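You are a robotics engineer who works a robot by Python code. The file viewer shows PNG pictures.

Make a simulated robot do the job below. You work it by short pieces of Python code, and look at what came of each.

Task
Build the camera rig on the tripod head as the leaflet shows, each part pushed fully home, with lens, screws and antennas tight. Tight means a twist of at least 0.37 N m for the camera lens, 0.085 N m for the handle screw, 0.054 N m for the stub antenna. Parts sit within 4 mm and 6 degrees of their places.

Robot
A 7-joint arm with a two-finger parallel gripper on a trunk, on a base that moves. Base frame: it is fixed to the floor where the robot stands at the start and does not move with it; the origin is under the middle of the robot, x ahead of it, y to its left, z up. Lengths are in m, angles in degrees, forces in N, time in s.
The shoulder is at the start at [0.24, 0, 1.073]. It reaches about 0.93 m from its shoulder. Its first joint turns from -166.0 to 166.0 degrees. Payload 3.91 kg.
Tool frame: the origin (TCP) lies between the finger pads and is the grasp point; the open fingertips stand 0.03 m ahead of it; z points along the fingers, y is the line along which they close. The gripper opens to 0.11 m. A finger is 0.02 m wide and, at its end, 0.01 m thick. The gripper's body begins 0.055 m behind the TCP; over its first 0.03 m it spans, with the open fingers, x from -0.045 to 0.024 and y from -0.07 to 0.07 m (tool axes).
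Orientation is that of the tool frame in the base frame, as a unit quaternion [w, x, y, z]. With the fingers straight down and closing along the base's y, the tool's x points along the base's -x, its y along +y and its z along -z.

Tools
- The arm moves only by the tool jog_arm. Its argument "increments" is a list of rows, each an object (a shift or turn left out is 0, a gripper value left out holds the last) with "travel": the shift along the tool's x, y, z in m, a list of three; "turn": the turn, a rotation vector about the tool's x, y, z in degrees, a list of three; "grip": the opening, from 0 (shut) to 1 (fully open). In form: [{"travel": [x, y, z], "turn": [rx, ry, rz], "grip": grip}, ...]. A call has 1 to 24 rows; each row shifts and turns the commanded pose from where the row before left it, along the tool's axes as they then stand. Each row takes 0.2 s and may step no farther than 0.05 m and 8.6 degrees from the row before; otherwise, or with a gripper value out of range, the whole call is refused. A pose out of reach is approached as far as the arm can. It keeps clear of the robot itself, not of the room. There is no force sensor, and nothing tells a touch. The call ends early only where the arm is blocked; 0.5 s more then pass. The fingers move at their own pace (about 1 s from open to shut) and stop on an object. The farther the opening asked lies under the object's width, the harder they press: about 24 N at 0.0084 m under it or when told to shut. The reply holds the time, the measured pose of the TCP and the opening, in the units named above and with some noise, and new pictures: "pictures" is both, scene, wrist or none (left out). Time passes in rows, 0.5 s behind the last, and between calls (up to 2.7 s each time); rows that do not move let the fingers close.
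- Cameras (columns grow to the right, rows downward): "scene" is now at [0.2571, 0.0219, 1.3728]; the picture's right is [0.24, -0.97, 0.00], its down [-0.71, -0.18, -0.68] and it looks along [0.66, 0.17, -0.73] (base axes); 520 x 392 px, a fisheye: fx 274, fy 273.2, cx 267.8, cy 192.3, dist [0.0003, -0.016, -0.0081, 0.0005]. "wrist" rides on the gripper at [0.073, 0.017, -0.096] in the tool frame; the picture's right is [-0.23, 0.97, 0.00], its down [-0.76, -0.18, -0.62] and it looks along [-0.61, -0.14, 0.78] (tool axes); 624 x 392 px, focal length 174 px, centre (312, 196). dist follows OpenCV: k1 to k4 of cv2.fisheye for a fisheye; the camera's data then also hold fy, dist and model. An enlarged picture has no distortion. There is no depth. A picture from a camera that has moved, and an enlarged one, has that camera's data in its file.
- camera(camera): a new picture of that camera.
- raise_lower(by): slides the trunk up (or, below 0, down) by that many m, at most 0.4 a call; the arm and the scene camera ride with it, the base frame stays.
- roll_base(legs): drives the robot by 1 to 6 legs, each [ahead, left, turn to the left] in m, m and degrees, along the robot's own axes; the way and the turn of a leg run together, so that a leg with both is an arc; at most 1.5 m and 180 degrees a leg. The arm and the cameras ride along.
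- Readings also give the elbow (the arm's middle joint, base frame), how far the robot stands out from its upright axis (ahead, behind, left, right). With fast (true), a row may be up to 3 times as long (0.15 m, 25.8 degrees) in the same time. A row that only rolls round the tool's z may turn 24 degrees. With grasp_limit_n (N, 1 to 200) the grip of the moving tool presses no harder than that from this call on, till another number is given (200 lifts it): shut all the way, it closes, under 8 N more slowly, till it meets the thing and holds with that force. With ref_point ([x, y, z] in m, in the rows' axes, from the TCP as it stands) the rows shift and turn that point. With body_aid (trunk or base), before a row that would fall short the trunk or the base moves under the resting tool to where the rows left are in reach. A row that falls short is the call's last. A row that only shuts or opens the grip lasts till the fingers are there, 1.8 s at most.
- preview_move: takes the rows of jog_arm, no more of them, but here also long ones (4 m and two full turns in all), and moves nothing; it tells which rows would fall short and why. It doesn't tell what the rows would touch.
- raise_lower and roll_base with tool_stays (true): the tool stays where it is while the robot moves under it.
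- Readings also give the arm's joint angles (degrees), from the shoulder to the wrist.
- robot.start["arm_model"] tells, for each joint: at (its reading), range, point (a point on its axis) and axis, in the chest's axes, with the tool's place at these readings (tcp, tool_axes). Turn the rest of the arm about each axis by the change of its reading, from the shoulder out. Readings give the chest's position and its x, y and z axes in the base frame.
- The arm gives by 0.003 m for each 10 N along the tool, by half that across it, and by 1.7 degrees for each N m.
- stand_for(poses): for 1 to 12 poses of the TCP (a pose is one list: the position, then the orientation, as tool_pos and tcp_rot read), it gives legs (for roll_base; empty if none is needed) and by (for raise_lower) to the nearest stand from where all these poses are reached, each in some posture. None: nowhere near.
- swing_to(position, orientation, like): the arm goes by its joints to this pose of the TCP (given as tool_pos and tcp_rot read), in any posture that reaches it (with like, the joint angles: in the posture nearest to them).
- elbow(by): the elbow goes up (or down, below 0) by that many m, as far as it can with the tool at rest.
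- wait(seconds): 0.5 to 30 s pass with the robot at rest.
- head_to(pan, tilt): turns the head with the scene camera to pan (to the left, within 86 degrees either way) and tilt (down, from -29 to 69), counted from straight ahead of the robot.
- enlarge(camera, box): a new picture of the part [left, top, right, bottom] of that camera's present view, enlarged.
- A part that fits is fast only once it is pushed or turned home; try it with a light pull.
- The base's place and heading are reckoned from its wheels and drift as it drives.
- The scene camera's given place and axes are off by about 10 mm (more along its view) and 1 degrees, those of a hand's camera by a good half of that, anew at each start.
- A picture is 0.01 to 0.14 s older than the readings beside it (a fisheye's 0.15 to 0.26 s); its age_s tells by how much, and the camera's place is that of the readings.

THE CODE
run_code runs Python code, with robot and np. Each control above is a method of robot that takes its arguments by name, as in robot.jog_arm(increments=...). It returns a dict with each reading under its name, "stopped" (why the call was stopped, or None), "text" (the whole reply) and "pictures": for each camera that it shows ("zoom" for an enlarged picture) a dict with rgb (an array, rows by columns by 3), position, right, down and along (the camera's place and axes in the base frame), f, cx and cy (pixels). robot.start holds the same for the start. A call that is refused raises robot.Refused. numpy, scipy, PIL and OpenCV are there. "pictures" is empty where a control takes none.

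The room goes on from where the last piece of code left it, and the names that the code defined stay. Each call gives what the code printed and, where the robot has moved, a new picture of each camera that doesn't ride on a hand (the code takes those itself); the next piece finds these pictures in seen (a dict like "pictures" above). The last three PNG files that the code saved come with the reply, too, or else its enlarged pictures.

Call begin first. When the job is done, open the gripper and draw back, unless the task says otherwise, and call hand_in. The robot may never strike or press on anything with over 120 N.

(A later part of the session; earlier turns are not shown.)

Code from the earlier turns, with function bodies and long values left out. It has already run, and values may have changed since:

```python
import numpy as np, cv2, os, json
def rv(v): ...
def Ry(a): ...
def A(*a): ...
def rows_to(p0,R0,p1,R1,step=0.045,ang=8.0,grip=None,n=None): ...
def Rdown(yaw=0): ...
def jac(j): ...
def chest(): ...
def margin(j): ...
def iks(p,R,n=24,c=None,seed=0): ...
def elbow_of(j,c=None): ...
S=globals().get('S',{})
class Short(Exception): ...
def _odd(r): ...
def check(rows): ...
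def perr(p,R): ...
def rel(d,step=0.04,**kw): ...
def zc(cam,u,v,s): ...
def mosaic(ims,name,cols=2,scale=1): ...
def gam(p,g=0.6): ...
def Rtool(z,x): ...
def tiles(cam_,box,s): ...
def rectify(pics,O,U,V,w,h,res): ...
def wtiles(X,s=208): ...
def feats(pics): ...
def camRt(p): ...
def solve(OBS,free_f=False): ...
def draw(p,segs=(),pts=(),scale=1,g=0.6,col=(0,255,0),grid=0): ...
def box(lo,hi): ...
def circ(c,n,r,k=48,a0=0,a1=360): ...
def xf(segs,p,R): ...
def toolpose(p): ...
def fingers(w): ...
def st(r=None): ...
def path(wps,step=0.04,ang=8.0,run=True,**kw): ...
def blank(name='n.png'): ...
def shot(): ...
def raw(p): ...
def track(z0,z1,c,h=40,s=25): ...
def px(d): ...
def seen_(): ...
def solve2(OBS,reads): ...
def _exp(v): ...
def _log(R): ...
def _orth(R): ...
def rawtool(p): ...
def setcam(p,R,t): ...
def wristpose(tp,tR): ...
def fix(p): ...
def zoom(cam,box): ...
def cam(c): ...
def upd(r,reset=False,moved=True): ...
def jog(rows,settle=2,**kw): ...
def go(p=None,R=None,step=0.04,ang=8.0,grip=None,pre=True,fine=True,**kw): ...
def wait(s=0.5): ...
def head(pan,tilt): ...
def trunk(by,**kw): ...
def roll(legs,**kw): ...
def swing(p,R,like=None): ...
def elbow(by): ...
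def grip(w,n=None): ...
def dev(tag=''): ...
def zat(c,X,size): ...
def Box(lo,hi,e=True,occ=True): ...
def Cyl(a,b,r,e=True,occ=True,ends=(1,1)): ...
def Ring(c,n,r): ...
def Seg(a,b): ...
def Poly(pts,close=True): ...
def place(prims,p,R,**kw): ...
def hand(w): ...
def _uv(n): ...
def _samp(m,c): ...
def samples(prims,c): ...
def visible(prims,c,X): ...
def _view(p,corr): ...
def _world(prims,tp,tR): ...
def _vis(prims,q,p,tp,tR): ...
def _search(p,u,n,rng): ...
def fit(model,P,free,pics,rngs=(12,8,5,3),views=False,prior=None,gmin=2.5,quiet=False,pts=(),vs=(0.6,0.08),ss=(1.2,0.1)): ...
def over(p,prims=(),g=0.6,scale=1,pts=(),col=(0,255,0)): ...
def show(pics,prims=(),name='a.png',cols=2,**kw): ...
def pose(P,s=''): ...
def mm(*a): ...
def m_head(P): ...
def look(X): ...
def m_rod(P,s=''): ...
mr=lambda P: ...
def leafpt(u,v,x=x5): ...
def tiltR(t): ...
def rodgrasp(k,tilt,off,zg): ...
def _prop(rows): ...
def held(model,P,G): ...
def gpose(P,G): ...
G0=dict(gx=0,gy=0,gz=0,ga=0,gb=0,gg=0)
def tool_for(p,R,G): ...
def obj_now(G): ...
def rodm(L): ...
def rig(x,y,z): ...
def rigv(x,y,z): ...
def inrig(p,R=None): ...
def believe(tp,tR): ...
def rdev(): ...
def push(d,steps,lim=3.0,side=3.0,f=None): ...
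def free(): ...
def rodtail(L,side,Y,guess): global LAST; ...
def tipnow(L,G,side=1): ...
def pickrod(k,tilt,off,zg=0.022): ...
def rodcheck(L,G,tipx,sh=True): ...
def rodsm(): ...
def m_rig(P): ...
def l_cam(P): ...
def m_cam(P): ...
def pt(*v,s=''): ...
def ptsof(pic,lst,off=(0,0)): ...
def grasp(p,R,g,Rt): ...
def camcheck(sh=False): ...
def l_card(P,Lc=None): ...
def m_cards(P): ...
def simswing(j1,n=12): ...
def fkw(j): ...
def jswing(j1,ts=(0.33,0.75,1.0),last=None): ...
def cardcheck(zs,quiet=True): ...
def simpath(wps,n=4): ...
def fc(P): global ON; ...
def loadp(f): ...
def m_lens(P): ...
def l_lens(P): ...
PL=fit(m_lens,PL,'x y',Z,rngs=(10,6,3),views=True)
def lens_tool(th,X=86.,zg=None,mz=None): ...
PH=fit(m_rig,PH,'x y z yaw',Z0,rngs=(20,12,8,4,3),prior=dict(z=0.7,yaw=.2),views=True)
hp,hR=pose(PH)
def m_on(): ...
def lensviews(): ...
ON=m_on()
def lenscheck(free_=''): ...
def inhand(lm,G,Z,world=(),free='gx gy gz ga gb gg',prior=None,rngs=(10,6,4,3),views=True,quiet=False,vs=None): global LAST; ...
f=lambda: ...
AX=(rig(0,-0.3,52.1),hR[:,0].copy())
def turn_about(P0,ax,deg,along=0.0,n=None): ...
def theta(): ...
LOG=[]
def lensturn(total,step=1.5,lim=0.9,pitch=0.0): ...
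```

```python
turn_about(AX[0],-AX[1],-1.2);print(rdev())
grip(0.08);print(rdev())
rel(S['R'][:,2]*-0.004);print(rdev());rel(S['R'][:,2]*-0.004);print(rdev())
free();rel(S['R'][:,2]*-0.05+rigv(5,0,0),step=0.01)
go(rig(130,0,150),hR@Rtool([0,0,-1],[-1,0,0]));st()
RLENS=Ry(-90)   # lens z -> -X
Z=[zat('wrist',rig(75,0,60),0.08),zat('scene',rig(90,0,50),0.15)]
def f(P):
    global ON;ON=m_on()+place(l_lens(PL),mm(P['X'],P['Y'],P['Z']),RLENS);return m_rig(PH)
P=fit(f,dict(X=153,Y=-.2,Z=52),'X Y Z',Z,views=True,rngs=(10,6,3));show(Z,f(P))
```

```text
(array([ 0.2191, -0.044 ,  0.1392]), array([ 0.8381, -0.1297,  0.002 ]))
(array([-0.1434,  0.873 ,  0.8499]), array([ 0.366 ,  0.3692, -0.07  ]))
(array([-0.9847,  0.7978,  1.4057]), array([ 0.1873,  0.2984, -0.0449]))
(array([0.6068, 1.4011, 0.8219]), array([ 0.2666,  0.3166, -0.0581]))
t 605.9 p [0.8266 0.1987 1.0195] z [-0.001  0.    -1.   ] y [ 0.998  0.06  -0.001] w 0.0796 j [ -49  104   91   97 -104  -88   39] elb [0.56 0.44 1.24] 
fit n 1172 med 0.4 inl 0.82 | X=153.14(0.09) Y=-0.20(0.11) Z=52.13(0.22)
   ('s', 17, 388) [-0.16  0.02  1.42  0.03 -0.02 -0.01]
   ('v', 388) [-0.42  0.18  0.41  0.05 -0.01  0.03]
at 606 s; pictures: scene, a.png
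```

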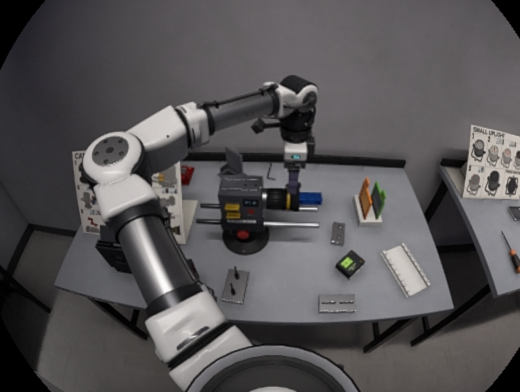

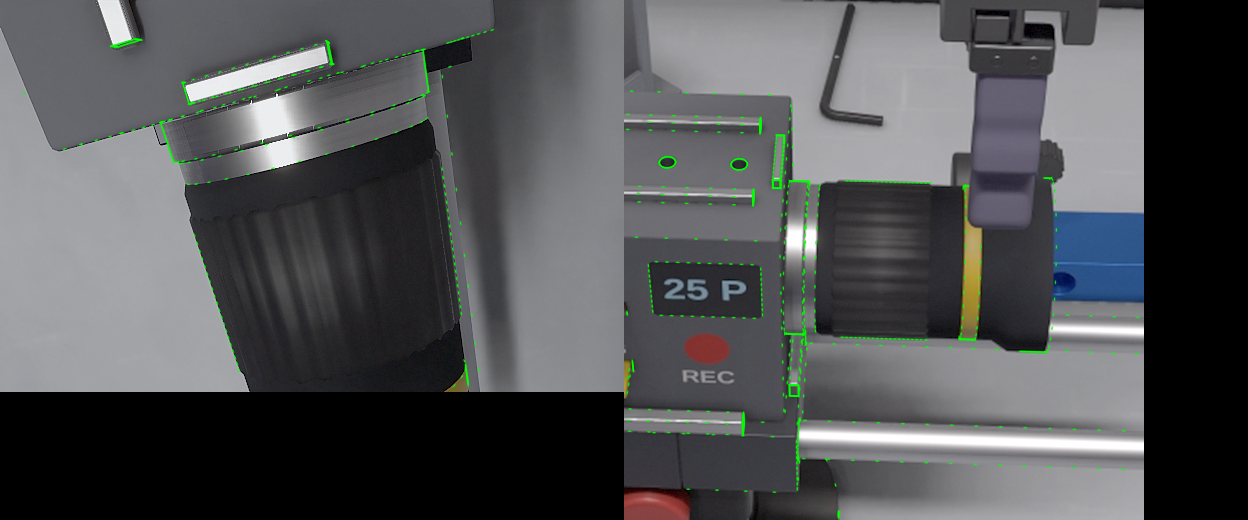

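```python
ON=m_on()+place(l_lens(PL),mm(153.1,-.2,52.1),RLENS);ON0=list(ON)
rel([0,0,0.04]);roll([[0.13,-0.03,0]]);grip(0.1)
fc_=A(0.99,0.15,0.78)
go(A(0.965,0.12,1.0),Rdown(-20));go(A(0.965,0.11,0.93),Rdown(10));st()
look(fc_);FP=[zat('wrist',fc_,0.13),zat('scene',fc_,0.17)]
go(A(1.0,0.06,0.93),Rdown(80));st();FP.append(zat('wrist',fc_,0.12))
show([FP[0],FP[2],FP[1]])
```

```text
None []
base [0.1897, 0.1703, 0.0]
t 615.5 p [0.9644 0.11   0.9298] z [-0.001  0.003 -1.   ] y [-0.177  0.984  0.003] w 0.0996 j [ -38  104  105   95 -103  -74  -63] elb [0.73 0.36 1.23] 
t 620.1 p [1.0001 0.0593 0.9304] z [ 0.002 -0.003 -1.   ] y [-0.985  0.174 -0.003] w 0.0996 j [ -28  106  110   84 -109  -72 -131] elb [0.75 0.31 1.24]
at 620 s; pictures: scene, a.png
```

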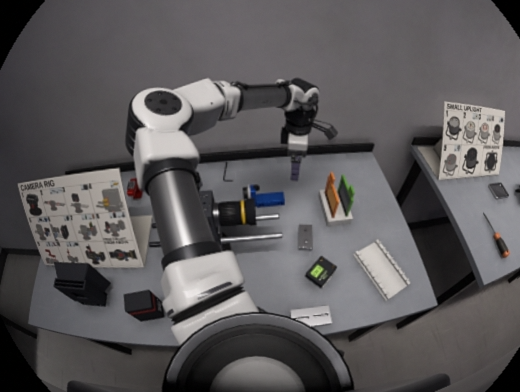

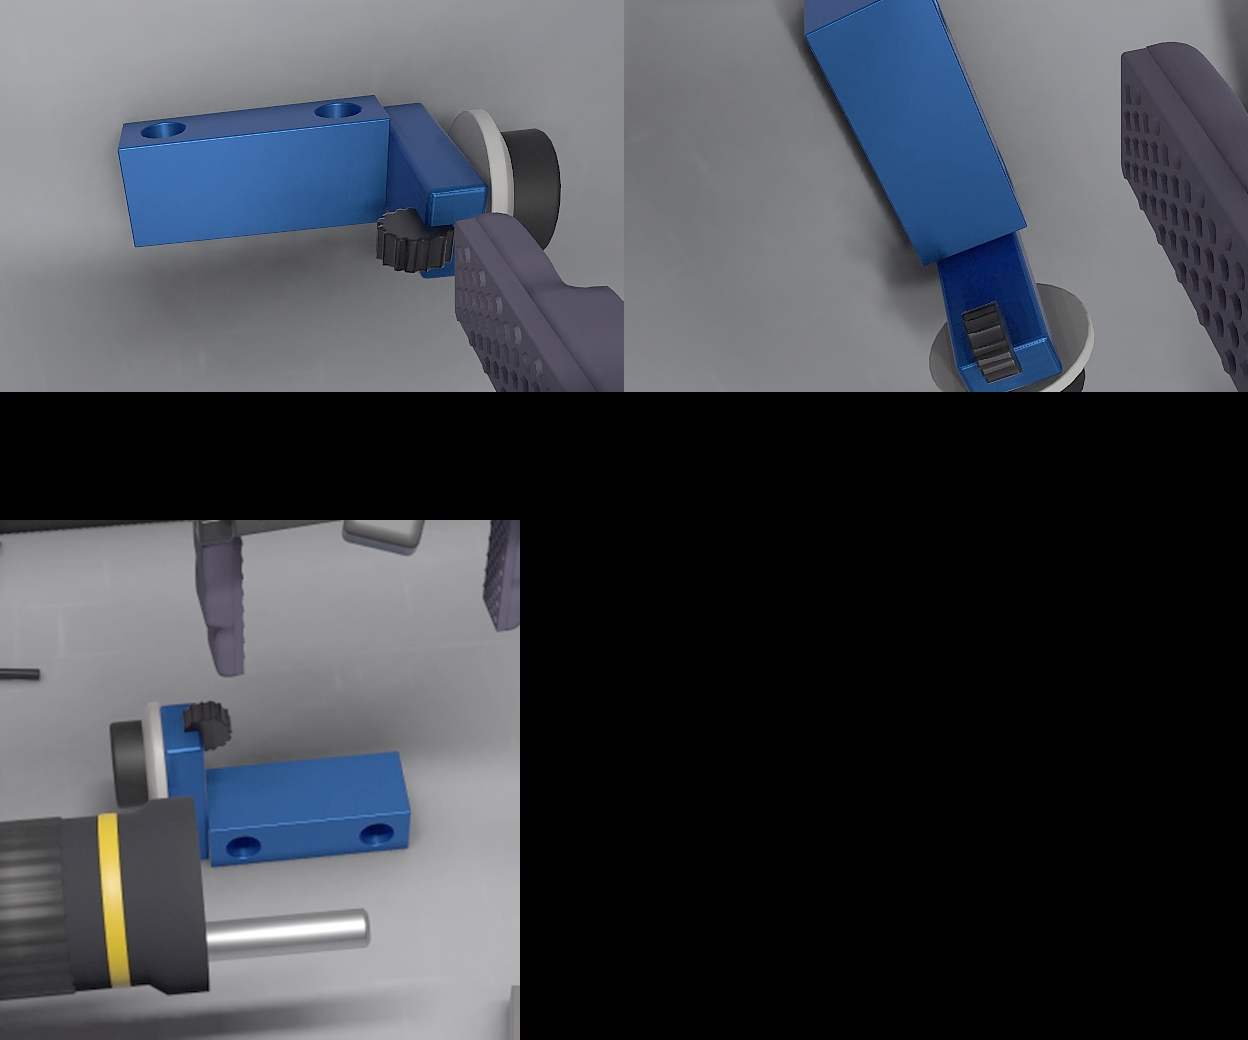

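```python
mod=r'''
def l_ff(P):
    T,W=P['T']/2,P['W']/2;m=[Box(mm(-T,-W,-P['zb']),mm(T,W,P['zt']))]
    for sx in(1,-1):
        for sy in(1,-1): m.append(Ring(mm(sx*T,sy*30,0),[1,0,0],P['hr']/1000))
    m.append(Box(mm(-P['ut']/2,-P['uo'],-P['ub']),mm(P['ut']/2,-W,P['uh'])))
    m.append(Cyl(mm(0,-P['uo'],P['kz']),mm(0,-P['d1'],P['kz']),P['dr']/1000))
    m.append(Cyl(mm(0,-P['d1'],P['kz']),mm(0,-P['k1'],P['kz']),P['kr']/1000,ends=(0,1)))
    m.append(Cyl(mm(P['g0'],-P['gey'],P['gez']),mm(P['g1'],-P['gey'],P['gez']),P['gr']/1000))
    return m
def m_ff(P): return place(l_ff(P),*pose(P))
'''
open('models.py','a').write(mod);exec(mod)
a,s_,b=FP
PF=dict(x=995,y=135,z=762,yaw=183,T=34,W=90,zb=13,zt=13,hr=8,ut=30,uo=60,ub=13,uh=50,kz=35,d1=65,dr=25,k1=78,kr=18,g0=-9,g1=2,gey=42,gez=52,gr=11)
pts=ptsof(a,[('T/2,W/2,zt',119,149),('T/2,W/2,-zb',123,124),('T/2,-W/2,zt',388,118),('T/2,-W/2,-zb',375,95),('-T/2,W/2,zt',136,246),('T/2,30,0',163,131),('T/2,-30,0',338,110),('ut/2,-uo,uh',486,187),('ut/2,-W/2,uh',430,193),('ut/2,-uo,-ub',421,104)])
pts+=ptsof(b,[('-T/2,W/2,zt',183,35),('-T/2,-W/2,zt',302,264),('T/2,-W/2,zt',402,226),('-ut/2,-W/2,uh',337,370),('ut/2,-W/2,uh',422,338),('g0/2+g1/2,-gey,gez+gr',370,345)])
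pts+=ptsof(s_,[('T/2,-W/2,zt',211,308),('T/2,W/2,zt',409,291),('T/2,W/2,-zb',408,327),('T/2,-W/2,-zb',211,346),('-T/2,W/2,zt',398,232),('T/2,-30,0',243,327),('T/2,30,0',377,314),('ut/2,-uo,uh',166,230),('g1,-gey,gez',207,213)])
PF=fit(m_ff,PF,'x y z yaw T W zb zt ut uo ub uh gey gez g0 g1',[],pts=pts,views=True,prior=dict(g0=2,g1=2))
PF=fit(m_ff,PF,'kz d1 dr k1 kr gr gey gez g0 g1',FP,rngs=(16,12,8,5,3),prior=dict(g0=1,g1=1))
PF=fit(m_ff,PF,[k for k in PF if k!='_corr'],FP,rngs=(5,3),views=True)
show([a,b,s_],m_ff(PF))
```

```text
fit n 50 med 0.56 inl 0.76 | x=987.12(0.55) y=131.47(0.57) z=761.11(1.35) yaw=184.45(0.18) T=34.56(0.39) W=89.37(0.43) zb=11.90(0.86) zt=14.36(0.77) ut=26.11(0.49) uo=60.41(0.38) ub=8.68(1.70) uh=66.94(0.87) gey=41.66(0.61) gez=55.39(1.15) g0=-2.23(1.07) g1=-1.68(0.95)
  pts [-0.4  0.6  1.2  0.3  1.6 -0.2 -0.8 -0.5 -0.2 -1.2  0.5 -0.7 -0.5 -0.3  0.9  0.5 -1.5  0.9 -0.4  0.3 -0.1 -0.3  0.6  0.4  0.5 -0.4 -1.2 -1.6  1.7 -0.4 -1.3
  2.1 -2.   1.9  1.2 -0.7 -0.6 -0.5 -0.2 -0.1 -0.2 -0.9 -0.1 -0.4 -0.7 -0.5  0.7 -1.6  1.8  2.7]
   ('s', 19, 394) [ 0.09 -0.2  -0.07 -0.01 -0.01  0.01]
   ('v', 394) [ 0.11  0.17 -0.05  0.02  0.01 -0.01]
   ('v', 396) [-0.13 -0.12  0.07 -0.    0.02  0.  ]
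fit n 881 med 0.6 inl 0.73 | kz=43.78(0.26) d1=61.90(0.21) dr=25.01(0.12) k1=83.56(0.22) kr=18.09(0.16) gr=10.45(0.26) gey=43.00(0.31) gez=59.17(0.62) g0=1.00(0.38) g1=1.23(0.37)
fit n 965 med 0.32 inl 0.88 | x=987.38(0.50) y=131.30(0.52) z=762.12(0.96) yaw=184.31(0.12) T=35.65(0.23) W=89.44(0.30) zb=12.68(0.58) zt=14.15(0.49) hr=7.73(0.14) ut=26.91(0.26) uo=61.81(0.26) ub=12.00(0.92) uh=65.50(0.50) kz=42.93(0.46) d1=61.90(0.29) dr=25.51(0.14) k1=83.60(0.31) kr=18.48(0.17) g0=2.69(0.23) g1=2.74(0.23) gey=41.75(0.26) gez=60.86(0.51) gr=9.33(0.16)
   ('s', 19, 394) [ 0.16 -0.04  0.25 -0.03 -0.04  0.02]
   ('v', 394) [ 0.07  0.19 -0.03  0.01  0.02 -0.01]
   ('v', 396) [-0.11 -0.18 -0.03  0.   -0.    0.  ]
at 620 s; pictures: a.png
```

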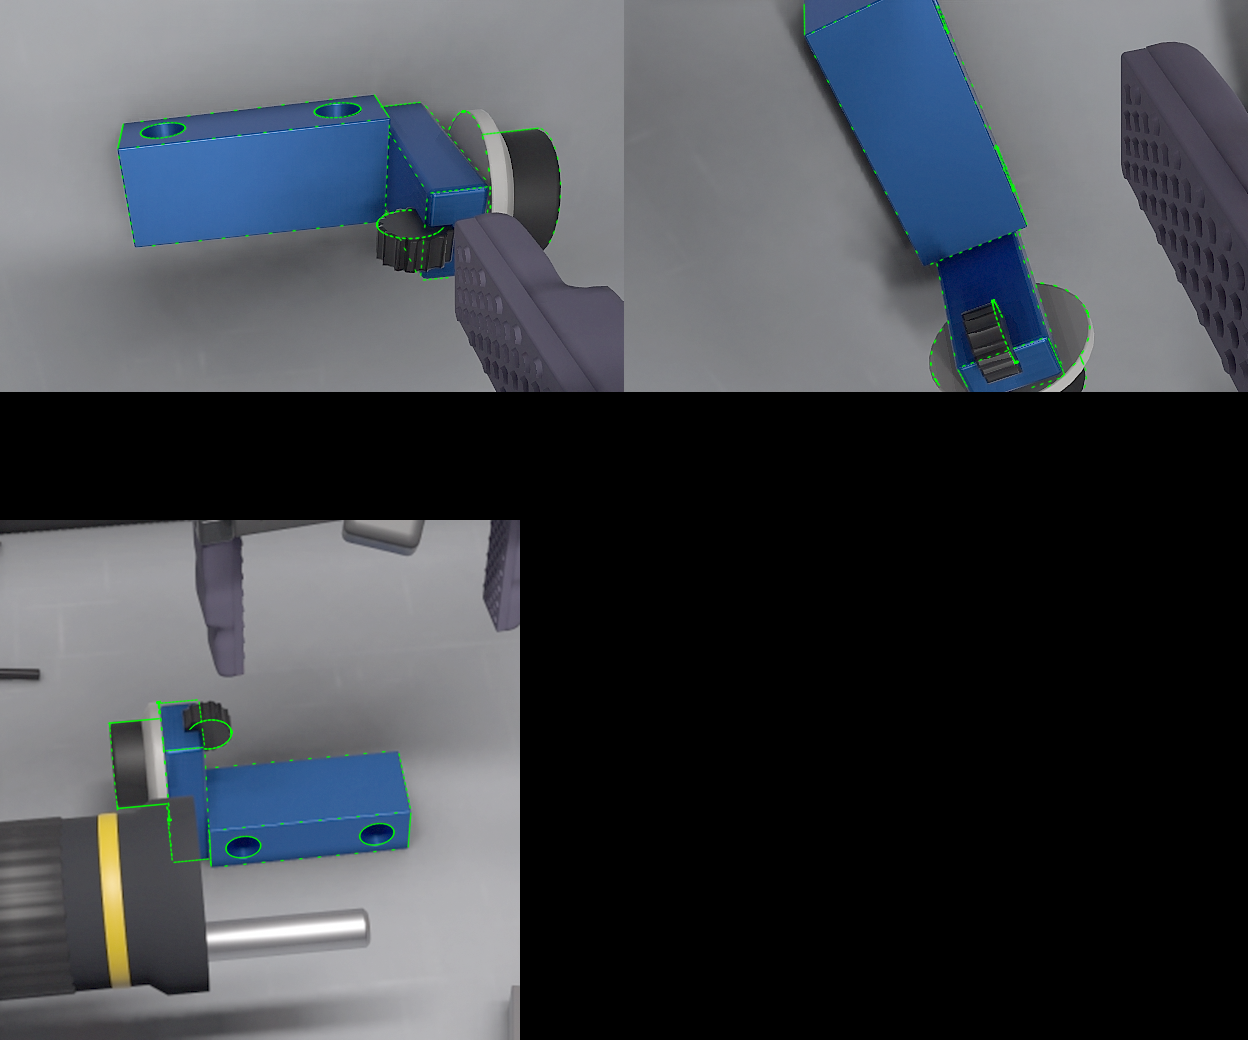

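```python
PF.update(T=36,W=89.6,g0=-7.5,g1=2.7,d1=67,hr=7.85)
PF=fit(m_ff,PF,'x y z yaw zb zt uo uh d1 g0',FP,rngs=(5,3),views=True,prior=dict(d1=1,g0=1))
fp,fR=pose(PF)
RT=Rtool([0,0,-1],[0,1,0])
gp,gR,G=grasp(fp,fR,mm(0,-50.5,72),RT)
grip(0.042);go(gp+A(0,0,0.075),gR);go(gp+A(0,0,0.035),gR);st()
Z=[zat('wrist',fp+fR@mm(0,-15,20),0.1),zat('scene',fp+fR@mm(0,-25,30),0.16)]
P=fit(m_ff,PF,'x y yaw',Z,rngs=(10,6,3),views=True,prior=dict(x=1,y=1,yaw=.3));show(Z,m_ff(P))
```

```text
fit n 930 med 0.4 inl 0.85 | x=987.42(0.45) y=131.42(0.47) z=762.13(0.53) yaw=184.29(0.10) zb=12.49(0.55) zt=13.56(0.30) uo=61.73(0.20) uh=65.06(0.32) d1=66.39(0.23) g0=-7.05(0.24)
   ('s', 19, 394) [ 0.19  0.01  0.25 -0.02 -0.04  0.02]
   ('v', 394) [-0.03  0.19  0.    0.03  0.02 -0.03]
   ('v', 396) [-0.02 -0.2  -0.07 -0.01 -0.    0.02]
t 625.4 p [0.9838 0.1817 0.8688] z [ 0.004  0.004 -1.   ] y [-0.997 -0.076 -0.005] w 0.0422 j [ -40  105  117   90 -106  -64 -137] elb [0.71 0.38 1.22] 
fit n 388 med 0.39 inl 0.91 | x=986.93(0.51) y=131.95(0.53) yaw=184.23(0.16)
   ('s', 19, 400) [-0.06  0.21  0.43 -0.01 -0.03  0.02]
   ('v', 400) [ 0.19 -0.25  0.05 -0.    0.01  0.  ]
at 625 s; pictures: scene, a.png
```

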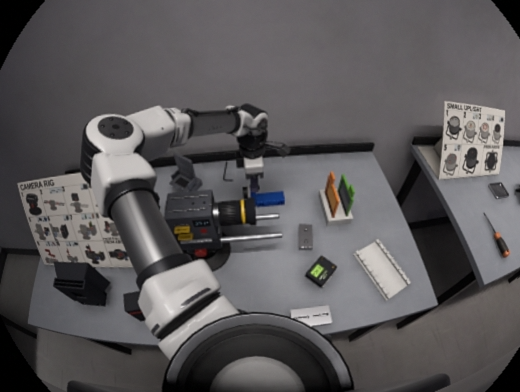

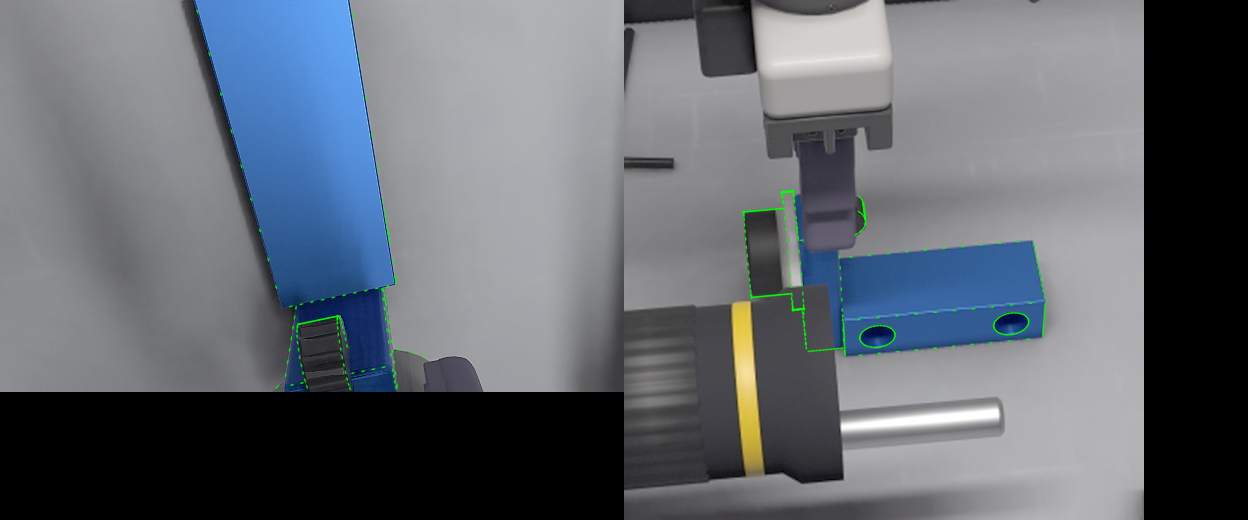

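```python
PF=P;fp,fR=pose(PF);gp,gR,G=grasp(fp,fR,mm(0,-50.3,72),RT)
_,tp_,tR_=_view(Z[0],P['_corr']);believe(tp_,tR_)
go(gp+A(0,0,0.012),gR,step=0.008,fine=False);go(gp,gR,step=0.006,fine=False);dev();print(grip(0));dev()
rel([0,0,0.02],step=0.007);rel([0,0,0.1]);st()
c,R=obj_now(G);Z=[zat('wrist',c+R@mm(0,-10,10),0.1),zat('scene',c+R@mm(0,-15,20),0.15)]
G,_,_=inhand(l_ff(PF),G,Z,prior=dict(gx=.7,gy=.3,gz=.7,ga=.3,gb=.7,gg=.3))
tp,tR=tool_for(rig(215+18+25,0,-20.2),hR,G)
path([(A(0.93,0.06,1.06),Rdown(30)),(A(0.90,0.05,1.06),Rdown(-70)),(tp+A(0,0,0.13),tR)]);st()
go(tp+A(0,0,0.03),tR,step=0.02);go(*tool_for(rig(215+18+10,0,-20.2),hR,G),step=0.015);st()
look(rig(200,0,0))
def ffviews():
    c,R=obj_now(G);return [zat('wrist',c+rigv(-20,0,0),0.11),zat('wrist',c+rigv(-50,-10,0),0.2),zat('scene',c+rigv(-20,-15,15),0.17),zat('scene',rig(60,0,20),0.22)]
Z=ffviews();G2,tp_,tR_=inhand(l_ff(PF),G,Z,m_rig(PH),prior=dict(gx=.4,gy=.2,gz=.4,ga=.2,gb=.4,gg=.2),vs=(1.5,.1),rngs=(14,8,5,3));show(Z[:3],LAST[1])
```

```text
dev mm [0.3 0.7 0.2] rot [-0.03 -0.11 -0.18] w 0.0422
0.0276
 dev mm [0.3 0.6 0.2] rot [-0.01 -0.03 -0.07] w 0.0276
t 631.1 p [0.9829 0.1819 0.9524] z [ 0.001  0.001 -1.   ] y [-0.997 -0.072 -0.001] w 0.0276 j [ -43  110  110   91 -111  -71 -135] elb [0.7  0.38 1.26] 
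fit n 323 med 0.29 inl 0.94 | gx=-0.16(0.29) gy=-0.06(0.15) gz=0.11(0.52) ga=0.12(0.19) gb=0.03(0.23) gg=-0.10(0.16)
   ('s', 19, 404) [-0.04  1.64  2.11  0.04 -0.04  0.03]
   ('v', 404) [ 0.01 -0.26 -0.34  0.   -0.01  0.01]
part (array([206.79, 156.11,  10.28]), array([  0.12,   0.16, -89.35]))
t 639.1 p [0.785  0.0668 1.0533] z [-0.002 -0.001 -1.   ] y [ 0.062 -0.998  0.001] w 0.0276 j [ -47   97   75  126 -105  -98   96] elb [0.7  0.41 1.2 ] 
t 643.4 p [0.7833 0.0827 0.9216] z [-0.    -0.002 -1.   ] y [ 0.061 -0.998  0.002] w 0.0276 j [-51  88  92 130 -87 -90  97] elb [0.68 0.43 1.13] 
fit n 1922 med 0.45 inl 0.81 | gx=0.44(0.16) gy=-0.03(0.10) gz=-0.73(0.25) ga=0.05(0.14) gb=0.20(0.28) gg=0.03(0.11)
   ('s', 20, 410) [-0.55  0.1   2.73  0.05 -0.06 -0.04]
   ('v', 410) [ 0.52 -0.98  0.57 -0.07  0.03  0.06]
part (array([243.99,   1.04, -18.75]), array([ 0.17, -0.02,  0.03]))
at 645 s; pictures: scene, a.png
```

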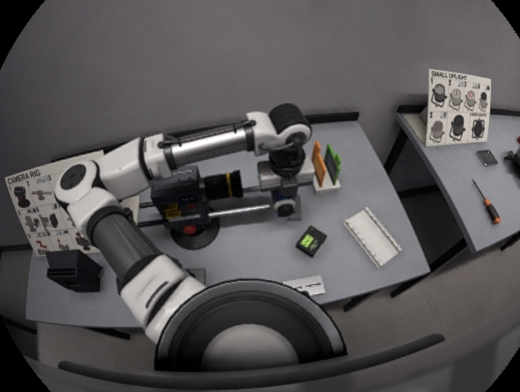

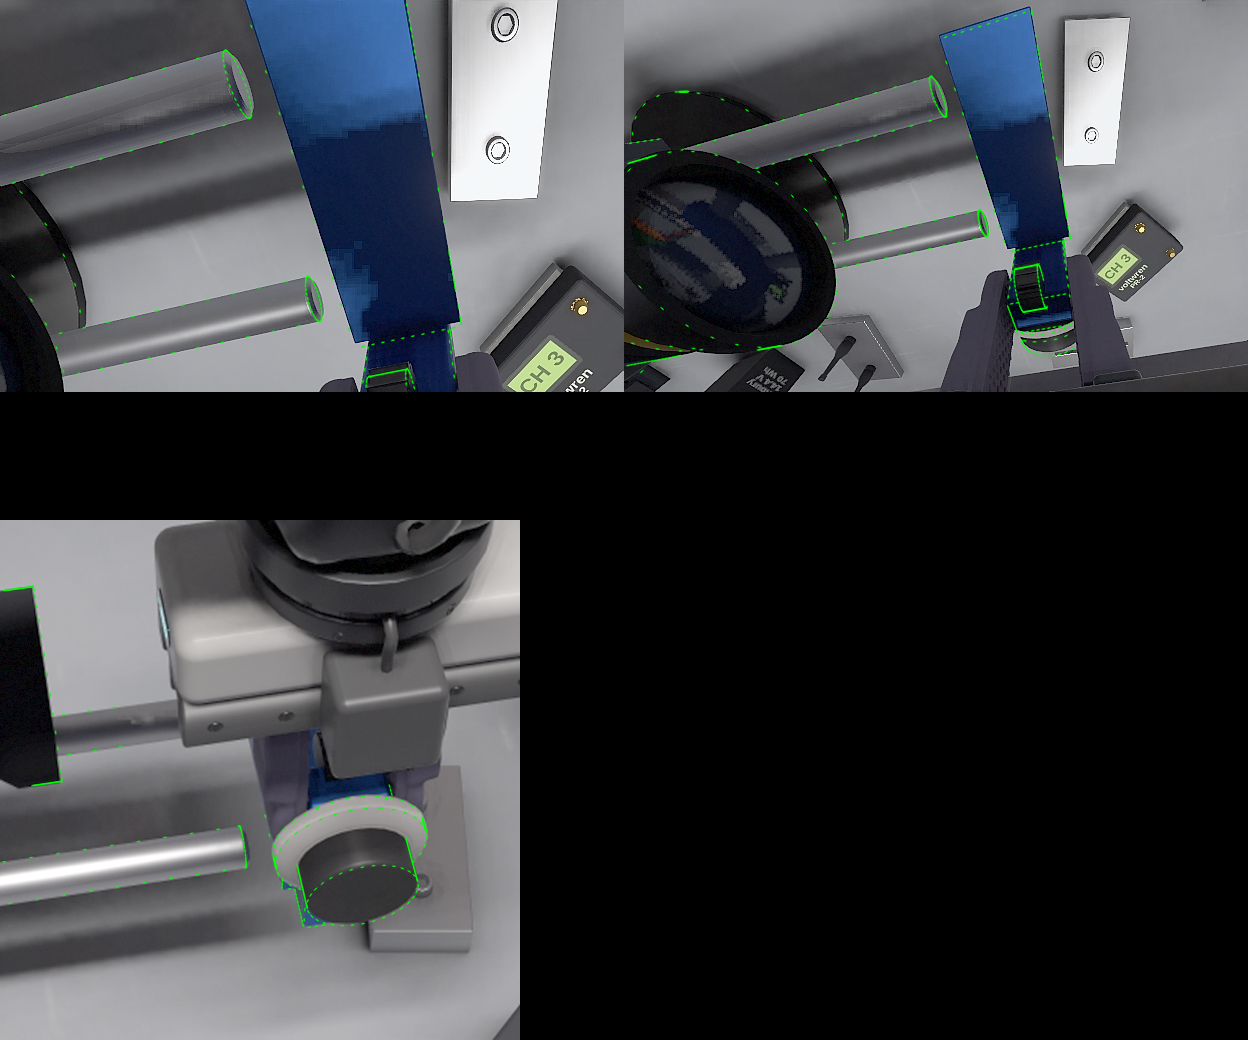

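```python
G=G2;believe(tp_,tR_);S['contact']=True
go(*tool_for(rig(236,0,-20.2),hR,G),fine=False)
def partcheck(lm,views,free='',prior=None):
    Z=views();G2,tp,tR=inhand(lm,G,Z,m_rig(PH),free=free,prior=prior,rngs=(10,6,4,3),quiet=True);S['vis']=(tp,tR,G2)
    return inrig(tp+tR@G2[0],tR@G2[1])
f=lambda:partcheck(l_ff(PF),ffviews,'gx gz gb',dict(gx=.3,gz=.3,gb=.5))
e=f();print(e);rel(rigv(0,-e[0][1],-20.2-e[0][2]));print(f())
t,ok=push([-1,0,0],[2,2,2,3,5],lim=2.2,f=f);show([LAST[0][0]],LAST[1])
```

```text
(array([235.78,   0.61, -18.97]), array([ 0.44, -0.17,  0.16]))
(array([235.79,   0.57, -19.83]), array([ 0.56, -0.23,  0.12]))
  in 2.0 dev [-0.9 -0.3 -1.5] rot [ 0.18 -0.18  0.09] w 0.0276 (array([233.68,  -0.08, -20.77]), array([ 0.55, -0.19,  0.13]))
  in 4.0 dev [ 0.2 -0.9 -0.5] rot [ 0.12 -0.6  -0.07] w 0.0276 (array([233.64,   0.02, -20.37]), array([ 0.53, -0.62, -0.07]))
  in 6.0 dev [ 1.9 -0.7 -0.4] rot [ 0.03 -0.73 -0.25] w 0.0276 (array([233.6 ,  -0.29, -20.51]), array([ 0.53, -0.76, -0.22]))
  in 9.0 dev [ 3.8 -1.5  0. ] rot [-0.09 -1.49 -0.42] w 0.0277 (array([233.37,  -0.45, -20.17]), array([ 0.37, -1.52, -0.43]))
  stop: lag
at 649 s; pictures: scene, a.png
```

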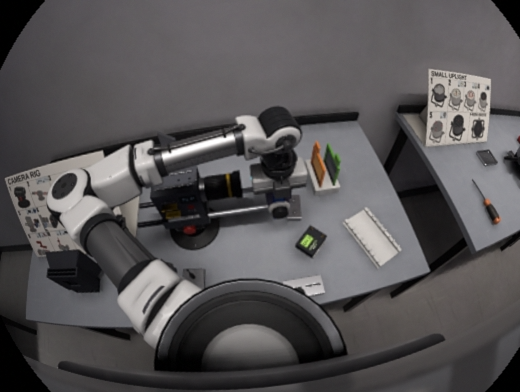

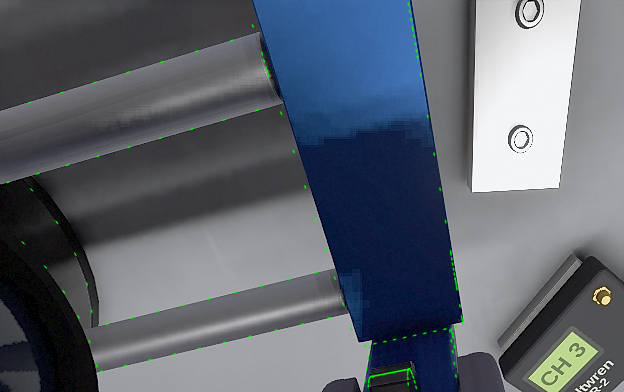

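```python
rel(rigv(14,0,0),step=0.005);free();print(rdev())
V1=ffviews()
go(*tool_for(rig(275,-15,0),hR,G),step=0.02)
V2=[zat('wrist',rig(205,0,-20),0.1),zat('wrist',rig(120,0,0),0.25),zat('scene',rig(205,0,-20),0.1),zat('scene',rig(100,0,20),0.25)]
go(*tool_for(rig(290,20,-25),hR,G),step=0.02)
V3=[zat('wrist',rig(205,0,-20),0.1),zat('wrist',rig(120,0,0),0.25),zat('wrist',obj_now(G)[0],0.1)]
def rods2(P):
    m=[]
    for s,Y in(('a',30),('b',-30)):
        A0=mm(37,Y,-20.2);B=mm(P['X'+s]-1,P['Y'+s],P['Z'+s]);m+=[Cyl(A0,B,0.00745),Ring(B+mm(1,0,0),[1,0,0],0.0065)]
    return m
def f2(P): return m_head(PH)+place(rods2(P)+ON,*pose(PH))+held(l_ff(PF),P,G)
P=fit(f2,dict(G0,Xa=215,Xb=215,Ya=30,Yb=-30,Za=-20.2,Zb=-20.2),'Xa Xb Ya Yb Za Zb gx gy gz ga gb gg',V1+V2+V3,rngs=(12,8,5,3),views=True,prior=dict(gx=1,gy=.3,gz=1,ga=.5,gb=1,gg=.4),vs=(1,.1),ss=(2,.1))
show([V2[0],V3[0],V3[2],V2[2]],f2(P))
```

```text
(array([-1.1197, -1.1067,  0.6015]), array([-0.1815,  0.0672,  0.2149]))
fit n 5086 med 0.41 inl 0.85 | Xa=215.37(0.17) Xb=215.23(0.14) Ya=29.49(0.13) Yb=-30.31(0.14) Za=-19.73(0.32) Zb=-19.94(0.24) gx=0.69(0.11) gy=0.24(0.09) gz=-0.88(0.22) ga=-0.09(0.14) gb=0.43(0.18) gg=0.36(0.10)
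   ('s', 20, 417) [-0.3   0.21  2.9   0.04 -0.04 -0.03]
   ('s', 20, 419) [-0.09  0.19  2.73  0.05 -0.03 -0.02]
   ('v', 417) [-2.12  0.87  0.44  0.03  0.05  0.1 ]
   ('v', 419) [ 0.45  0.5   0.37 -0.03 -0.08 -0.13]
   ('v', 421) [ 0.17 -0.1   0.67  0.05 -0.04 -0.04]
at 654 s; pictures: scene, a.png
```

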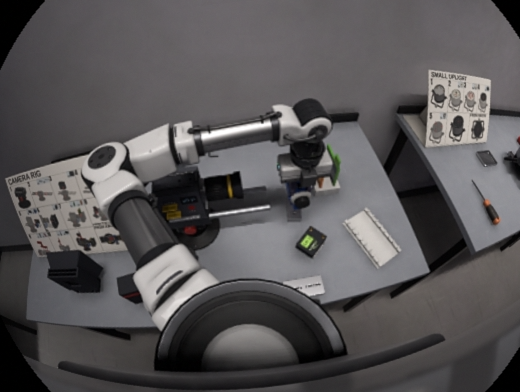

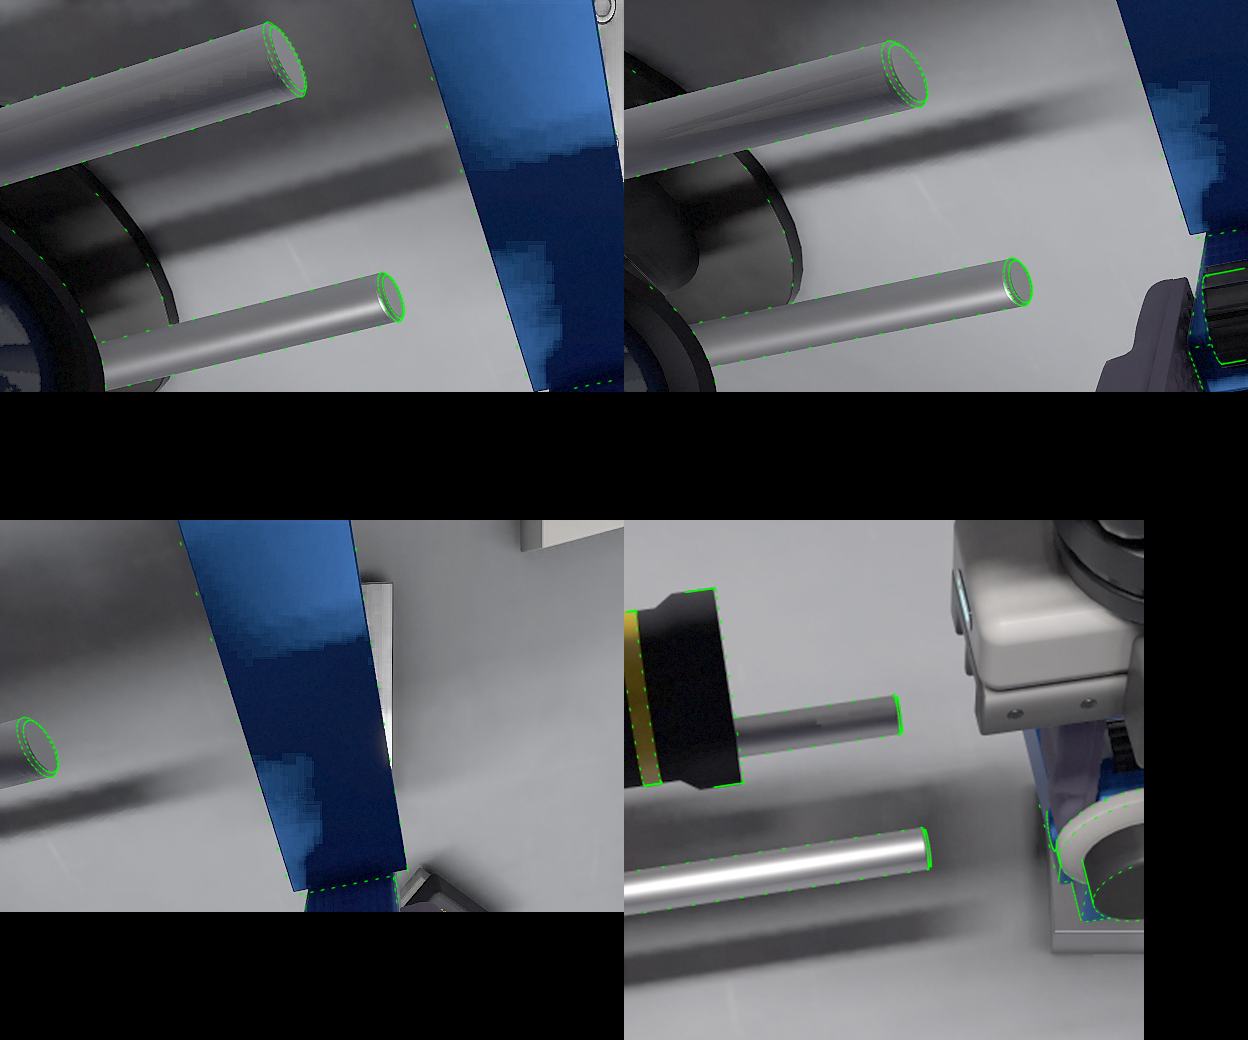

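```python
c,R=obj_now(G)
Z=[zat('wrist',c+rigv(0,20,13),0.07),zat('wrist',c+rigv(0,-35,30),0.06),zat('wrist',c,0.2),zat('scene',c+rigv(0,-40,20),0.12)]
G2,tp_,tR_=inhand(l_ff(PF),G,Z,m_rig(PH),prior=dict(gx=3,gy=.5,gz=3,ga=1,gb=6,gg=1),rngs=(20,14,8,5,3,3));show(Z,LAST[1])
```

```text
fit n 660 med 0.53 inl 0.81 | gx=0.77(0.16) gy=0.34(0.11) gz=-1.23(0.38) ga=-0.01(0.16) gb=0.23(0.24) gg=0.83(0.17)
   ('s', 20, 421) [ 1.19 -0.02  0.43  0.01 -0.05  0.01]
   ('v', 421) [ 0.5   0.24  0.55  0.02 -0.02  0.01]
part (array([290.48,  21.71, -22.93]), array([ 0.24,  0.03, -0.68]))
at 654 s; pictures: a.png
```

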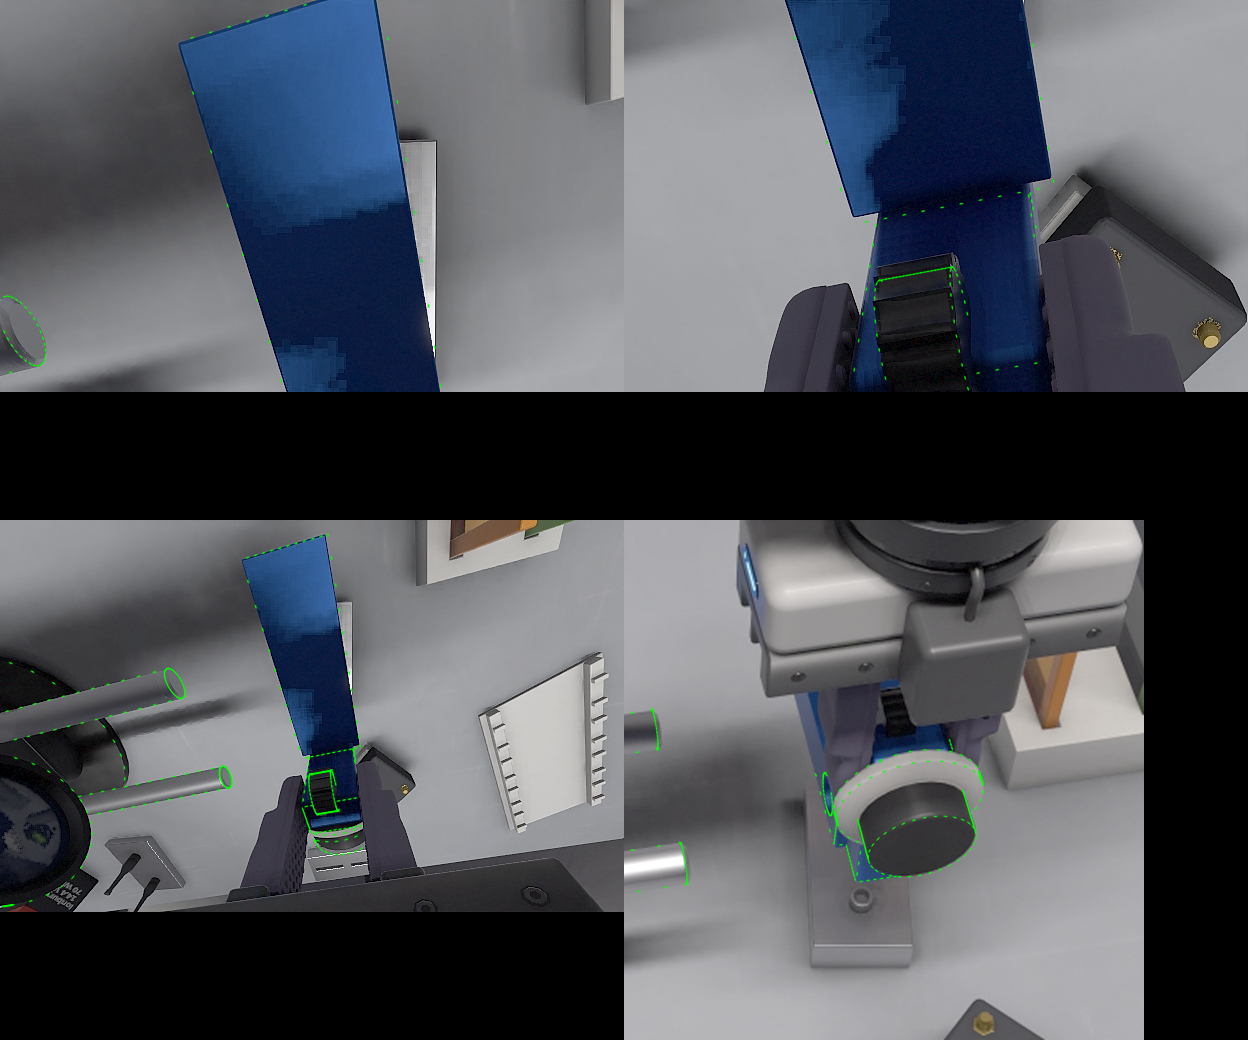

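```python
lib11=r'''
_view0=globals().get('_view0',_view)
def _view(p,corr): S['cur']=p['vid'];return _view0(p,corr)
def _world(prims,tp,tR): return [dict(m,p=tp+tR@m['p'],R=tR@m['R']) if m.get('held') else m for m in prims if 'vids' not in m or S['cur'] in m['vids']]
def only(prims,pics): v={p['vid'] for p in pics};return [dict(m,vids=v) for m in prims]
def hand(w): return [Box([-.0105,w/2,-.055],[.0105,w/2+.011,.03],e=False),Box([-.0105,-w/2-.011,-.055],[.0105,-w/2,.03],e=False),Box([-.011,w/2,-.055],[.011,w/2+.016,.004],e=False),Box([-.011,-w/2-.016,-.055],[.011,-w/2,.004],e=False),Box([-.024,-.066,-.1],[.023,.066,-.054],e=False),Box([-.045,-.02,-.11],[0,.02,-.07],e=False)]
'''
open('lib11.py','w').write(lib11); exec(lib11)
Gg=grasp(fp,fR,mm(0,-50.3,72),RT)[2]
HV=Z+V2[:1]+V2[2:3]+V1[:3]
def f3(P): return only(m_ff(P),FP)+only(held(l_ff(P),P,Gg),HV)+only(m_rig(PH),HV)
P=dict(PF,**G0);P.update(T=34.6,x=987.3,y=131.4)
names='x y z yaw T W zb zt hr ut uo ub uh kz d1 dr k1 kr g0 g1 gey gez gr gx gy gz ga gb gg'
P=fit(f3,P,names,FP+HV,rngs=(10,6,4,3),views=True,prior=dict(gx=.7,gy=.3,gz=.7,ga=.4,gb=1,gg=.5,T=1,W=1,zb=1,zt=1,g0=1,g1=1,d1=1),vs=(1,.1),ss=(2,.1))
show([FP[0],FP[2],Z[0],Z[1]],f3(P))
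```

```text
fit n 3292 med 0.27 inl 0.89 | x=987.34(0.73) y=131.50(0.73) z=762.02(0.91) yaw=184.32(0.11) T=35.49(0.11) W=89.59(0.22) zb=12.50(0.46) zt=13.93(0.37) hr=7.79(0.14) ut=27.27(0.17) uo=61.55(0.19) ub=11.37(0.57) uh=64.65(0.38) kz=43.50(0.34) d1=66.07(0.22) dr=25.82(0.07) k1=82.87(0.22) kr=18.60(0.08) g0=-6.55(0.13) g1=3.48(0.12) gey=41.80(0.17) gez=62.32(0.36) gr=9.57(0.08) gx=0.84(0.13) gy=0.05(0.08) gz=-0.37(0.36) ga=-0.36(0.10) gb=0.51(0.19) gg=0.28(0.05)
   ('s', 19, 394) [ 0.74 -0.25  0.47  0.02 -0.02 -0.01]
   ('s', 20, 417) [ 1.25 -0.08  0.77  0.03 -0.04 -0.04]
   ('s', 20, 419) [ 1.08  0.14  1.29  0.01 -0.03  0.  ]
   ('s', 20, 421) [ 0.94  0.21  0.78 -0.   -0.04 -0.01]
   ('v', 394) [ 0.08  0.35 -0.48  0.01 -0.    0.01]
   ('v', 396) [-0.27 -0.29  0.36  0.    0.03  0.  ]
   ('v', 417) [-1.8   0.67  0.47  0.06 -0.01  0.18]
   ('v', 419) [ 1.06  0.38  0.37  0.01 -0.03 -0.03]
   ('v', 421) [ 0.61  0.16  0.68  0.03 -0.03  0.03]
at 654 s; pictures: a.png
```

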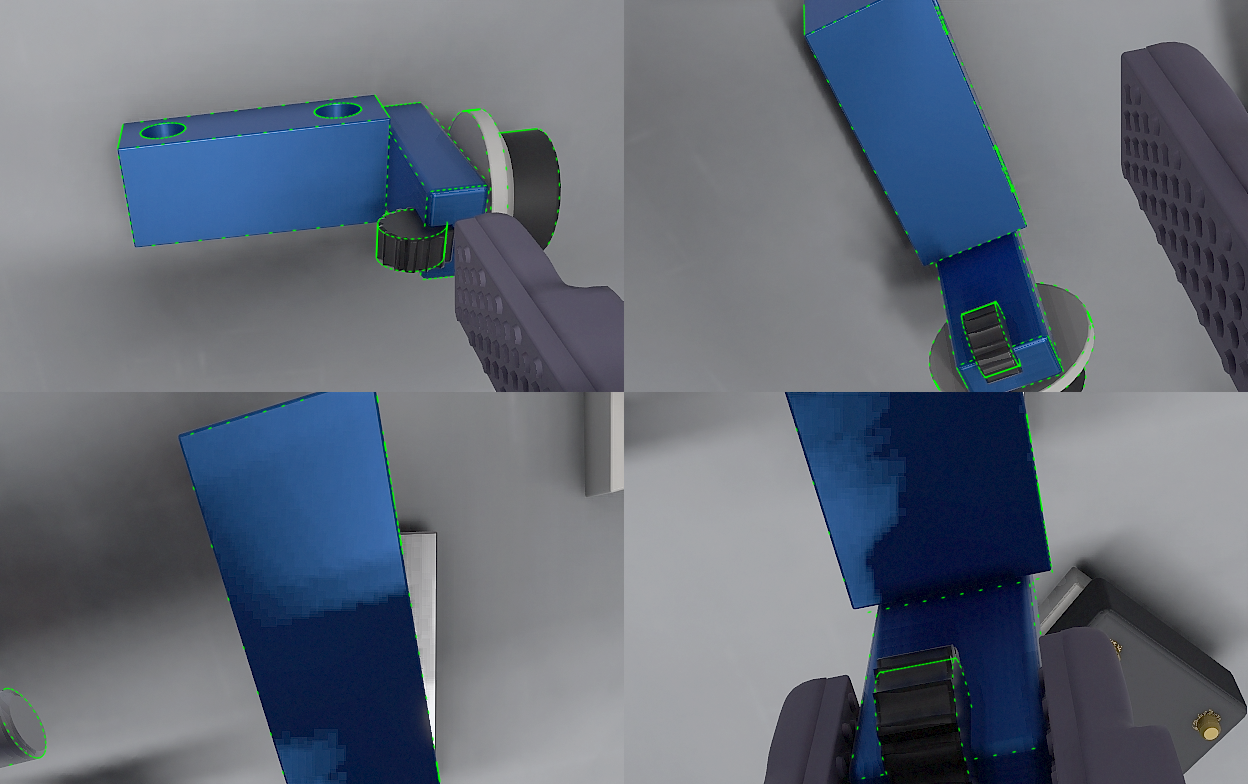

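```python
PF.update({k:P[k] for k in names.split() if k not in G0});G=gpose(P,Gg)
go(*tool_for(rig(262,0,-20),hR,G),step=0.02)
roll([[0,0.27,0]],tool_stays=True);st()
look(rig(215,0,-20))
Z0=[zat('wrist',rig(130,0,0),0.25),zat('scene',rig(80,0,20),0.3)]
PH=fit(m_rig,PH,'x y z yaw',Z0,rngs=(16,10,6,4,3),prior=dict(z=0.5,yaw=.2),views=True);hp,hR=pose(PH)
go(*tool_for(rig(245,0,-20),hR,G),step=0.01);st()
Z=[zat('scene',rig(222,0,-20),0.09),zat('scene',rig(222,-20,0),0.17)]
show(Z,m_rig(PH)+held(l_ff(PF),G0,G),scale=1.3)
```

```text
None []
base [0.1859, 0.4493, -0.0]
t 662.7 p [0.7819 0.0674 0.9216] z [-0.008  0.008 -1.   ] y [ 0.068 -0.998 -0.008] w 0.0276 j [ -2  89  90  99 -89 -91  80] elb [0.79 0.43 1.13] 
fit n 1594 med 0.41 inl 0.89 | x=817.12(0.61) y=326.75(0.63) z=869.30(0.39) yaw=-86.47(0.08)
   ('s', 22, 424) [ 0.21  0.5   1.81  0.03 -0.04  0.03]
   ('v', 424) [-0.05 -0.13  0.06  0.   -0.03  0.01]
t 666.4 p [0.7811 0.0791 0.9206] z [-0.009  0.007 -1.   ] y [ 0.068 -0.998 -0.008] w 0.0276 j [ -4  88  91 100 -88 -90  80] elb [0.79 0.44 1.13]
at 666 s; pictures: scene, a.png
```

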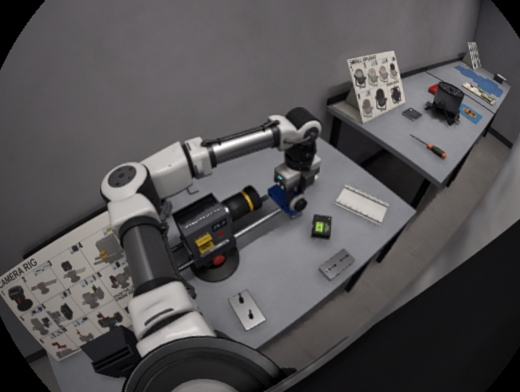

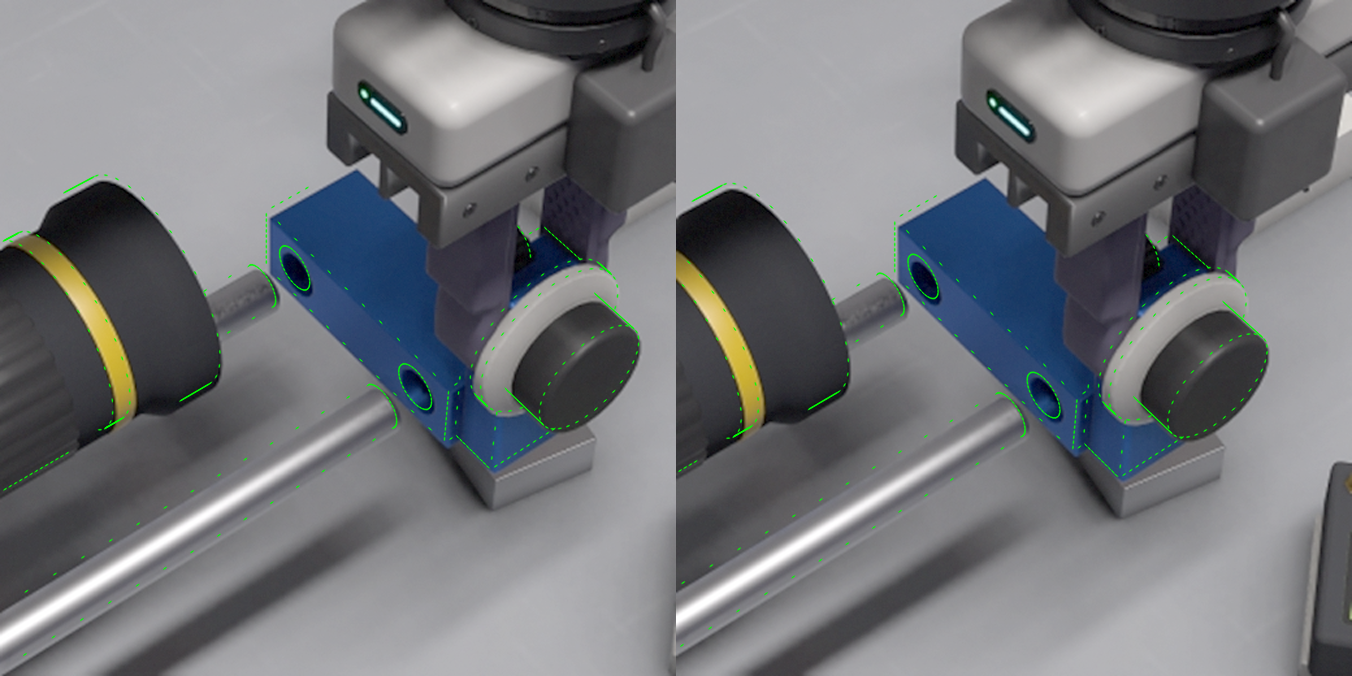

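```python
def m_rig(P):
    m=sum([place(rodm(L),mm(X,Y,-20.1),np.eye(3)) for X,L,Y in[(115.2,200,29.8),(115.2,200,-30.2),(-75,120,30),(-75,120,-30)]],[])+ON
    return m_head(P)+place(m,*pose(P))
def ffviews():
    c,R=obj_now(G);return [zat('wrist',c+rigv(-20,0,0),0.11),zat('wrist',c+rigv(-50,-10,0),0.2),zat('scene',c+rigv(-20,-10,0),0.09),zat('scene',rig(90,0,20),0.24)]
def holes():
    tp,tR,G2=S['vis'];c=tp+tR@G2[0];R=tR@G2[1];return [inrig(c+R@mm(-17.75,y,0)) for y in(30,-30)]
Z=ffviews();G2,tp_,tR_=inhand(l_ff(PF),G,Z,m_rig(PH),prior=dict(gx=.6,gy=.3,gz=1,ga=.4,gb=.7,gg=.3),rngs=(10,6,4,3));S['vis']=(tp_,tR_,G2);print(holes())
G=G2;believe(tp_,tR_);S['contact']=True
go(*tool_for(rig(236,-.2,-20.1),hR,G),fine=False)
f=lambda:(partcheck(l_ff(PF),ffviews,'gx gz gb ga',dict(gx=.3,gz=.5,gb=.5,ga=.3))[1],holes())
print(f());show([LAST[0][2]],LAST[1],scale=2)
```

```text
fit n 2230 med 0.34 inl 0.88 | gx=0.02(0.14) gy=-0.01(0.11) gz=0.03(0.27) ga=0.06(0.14) gb=-0.20(0.16) gg=-0.07(0.09)
   ('s', 22, 426) [-0.26  1.41  2.47 -0.01 -0.04 -0.05]
   ('v', 426) [-0.04 -0.5  -0.75  0.03 -0.03  0.07]
part (array([245.  ,  -0.41, -21.25]), array([-0.13,  0.18,  0.21]))
[array([227.14,  29.52, -21.26]), array([227.36, -30.48, -21.13])]
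(array([ 0.37, -0.04, -0.3 ]), [array([218.56,  30.69, -18.99]), array([218.25, -29.3 , -19.38])])
at 667 s; pictures: scene, a.png
```

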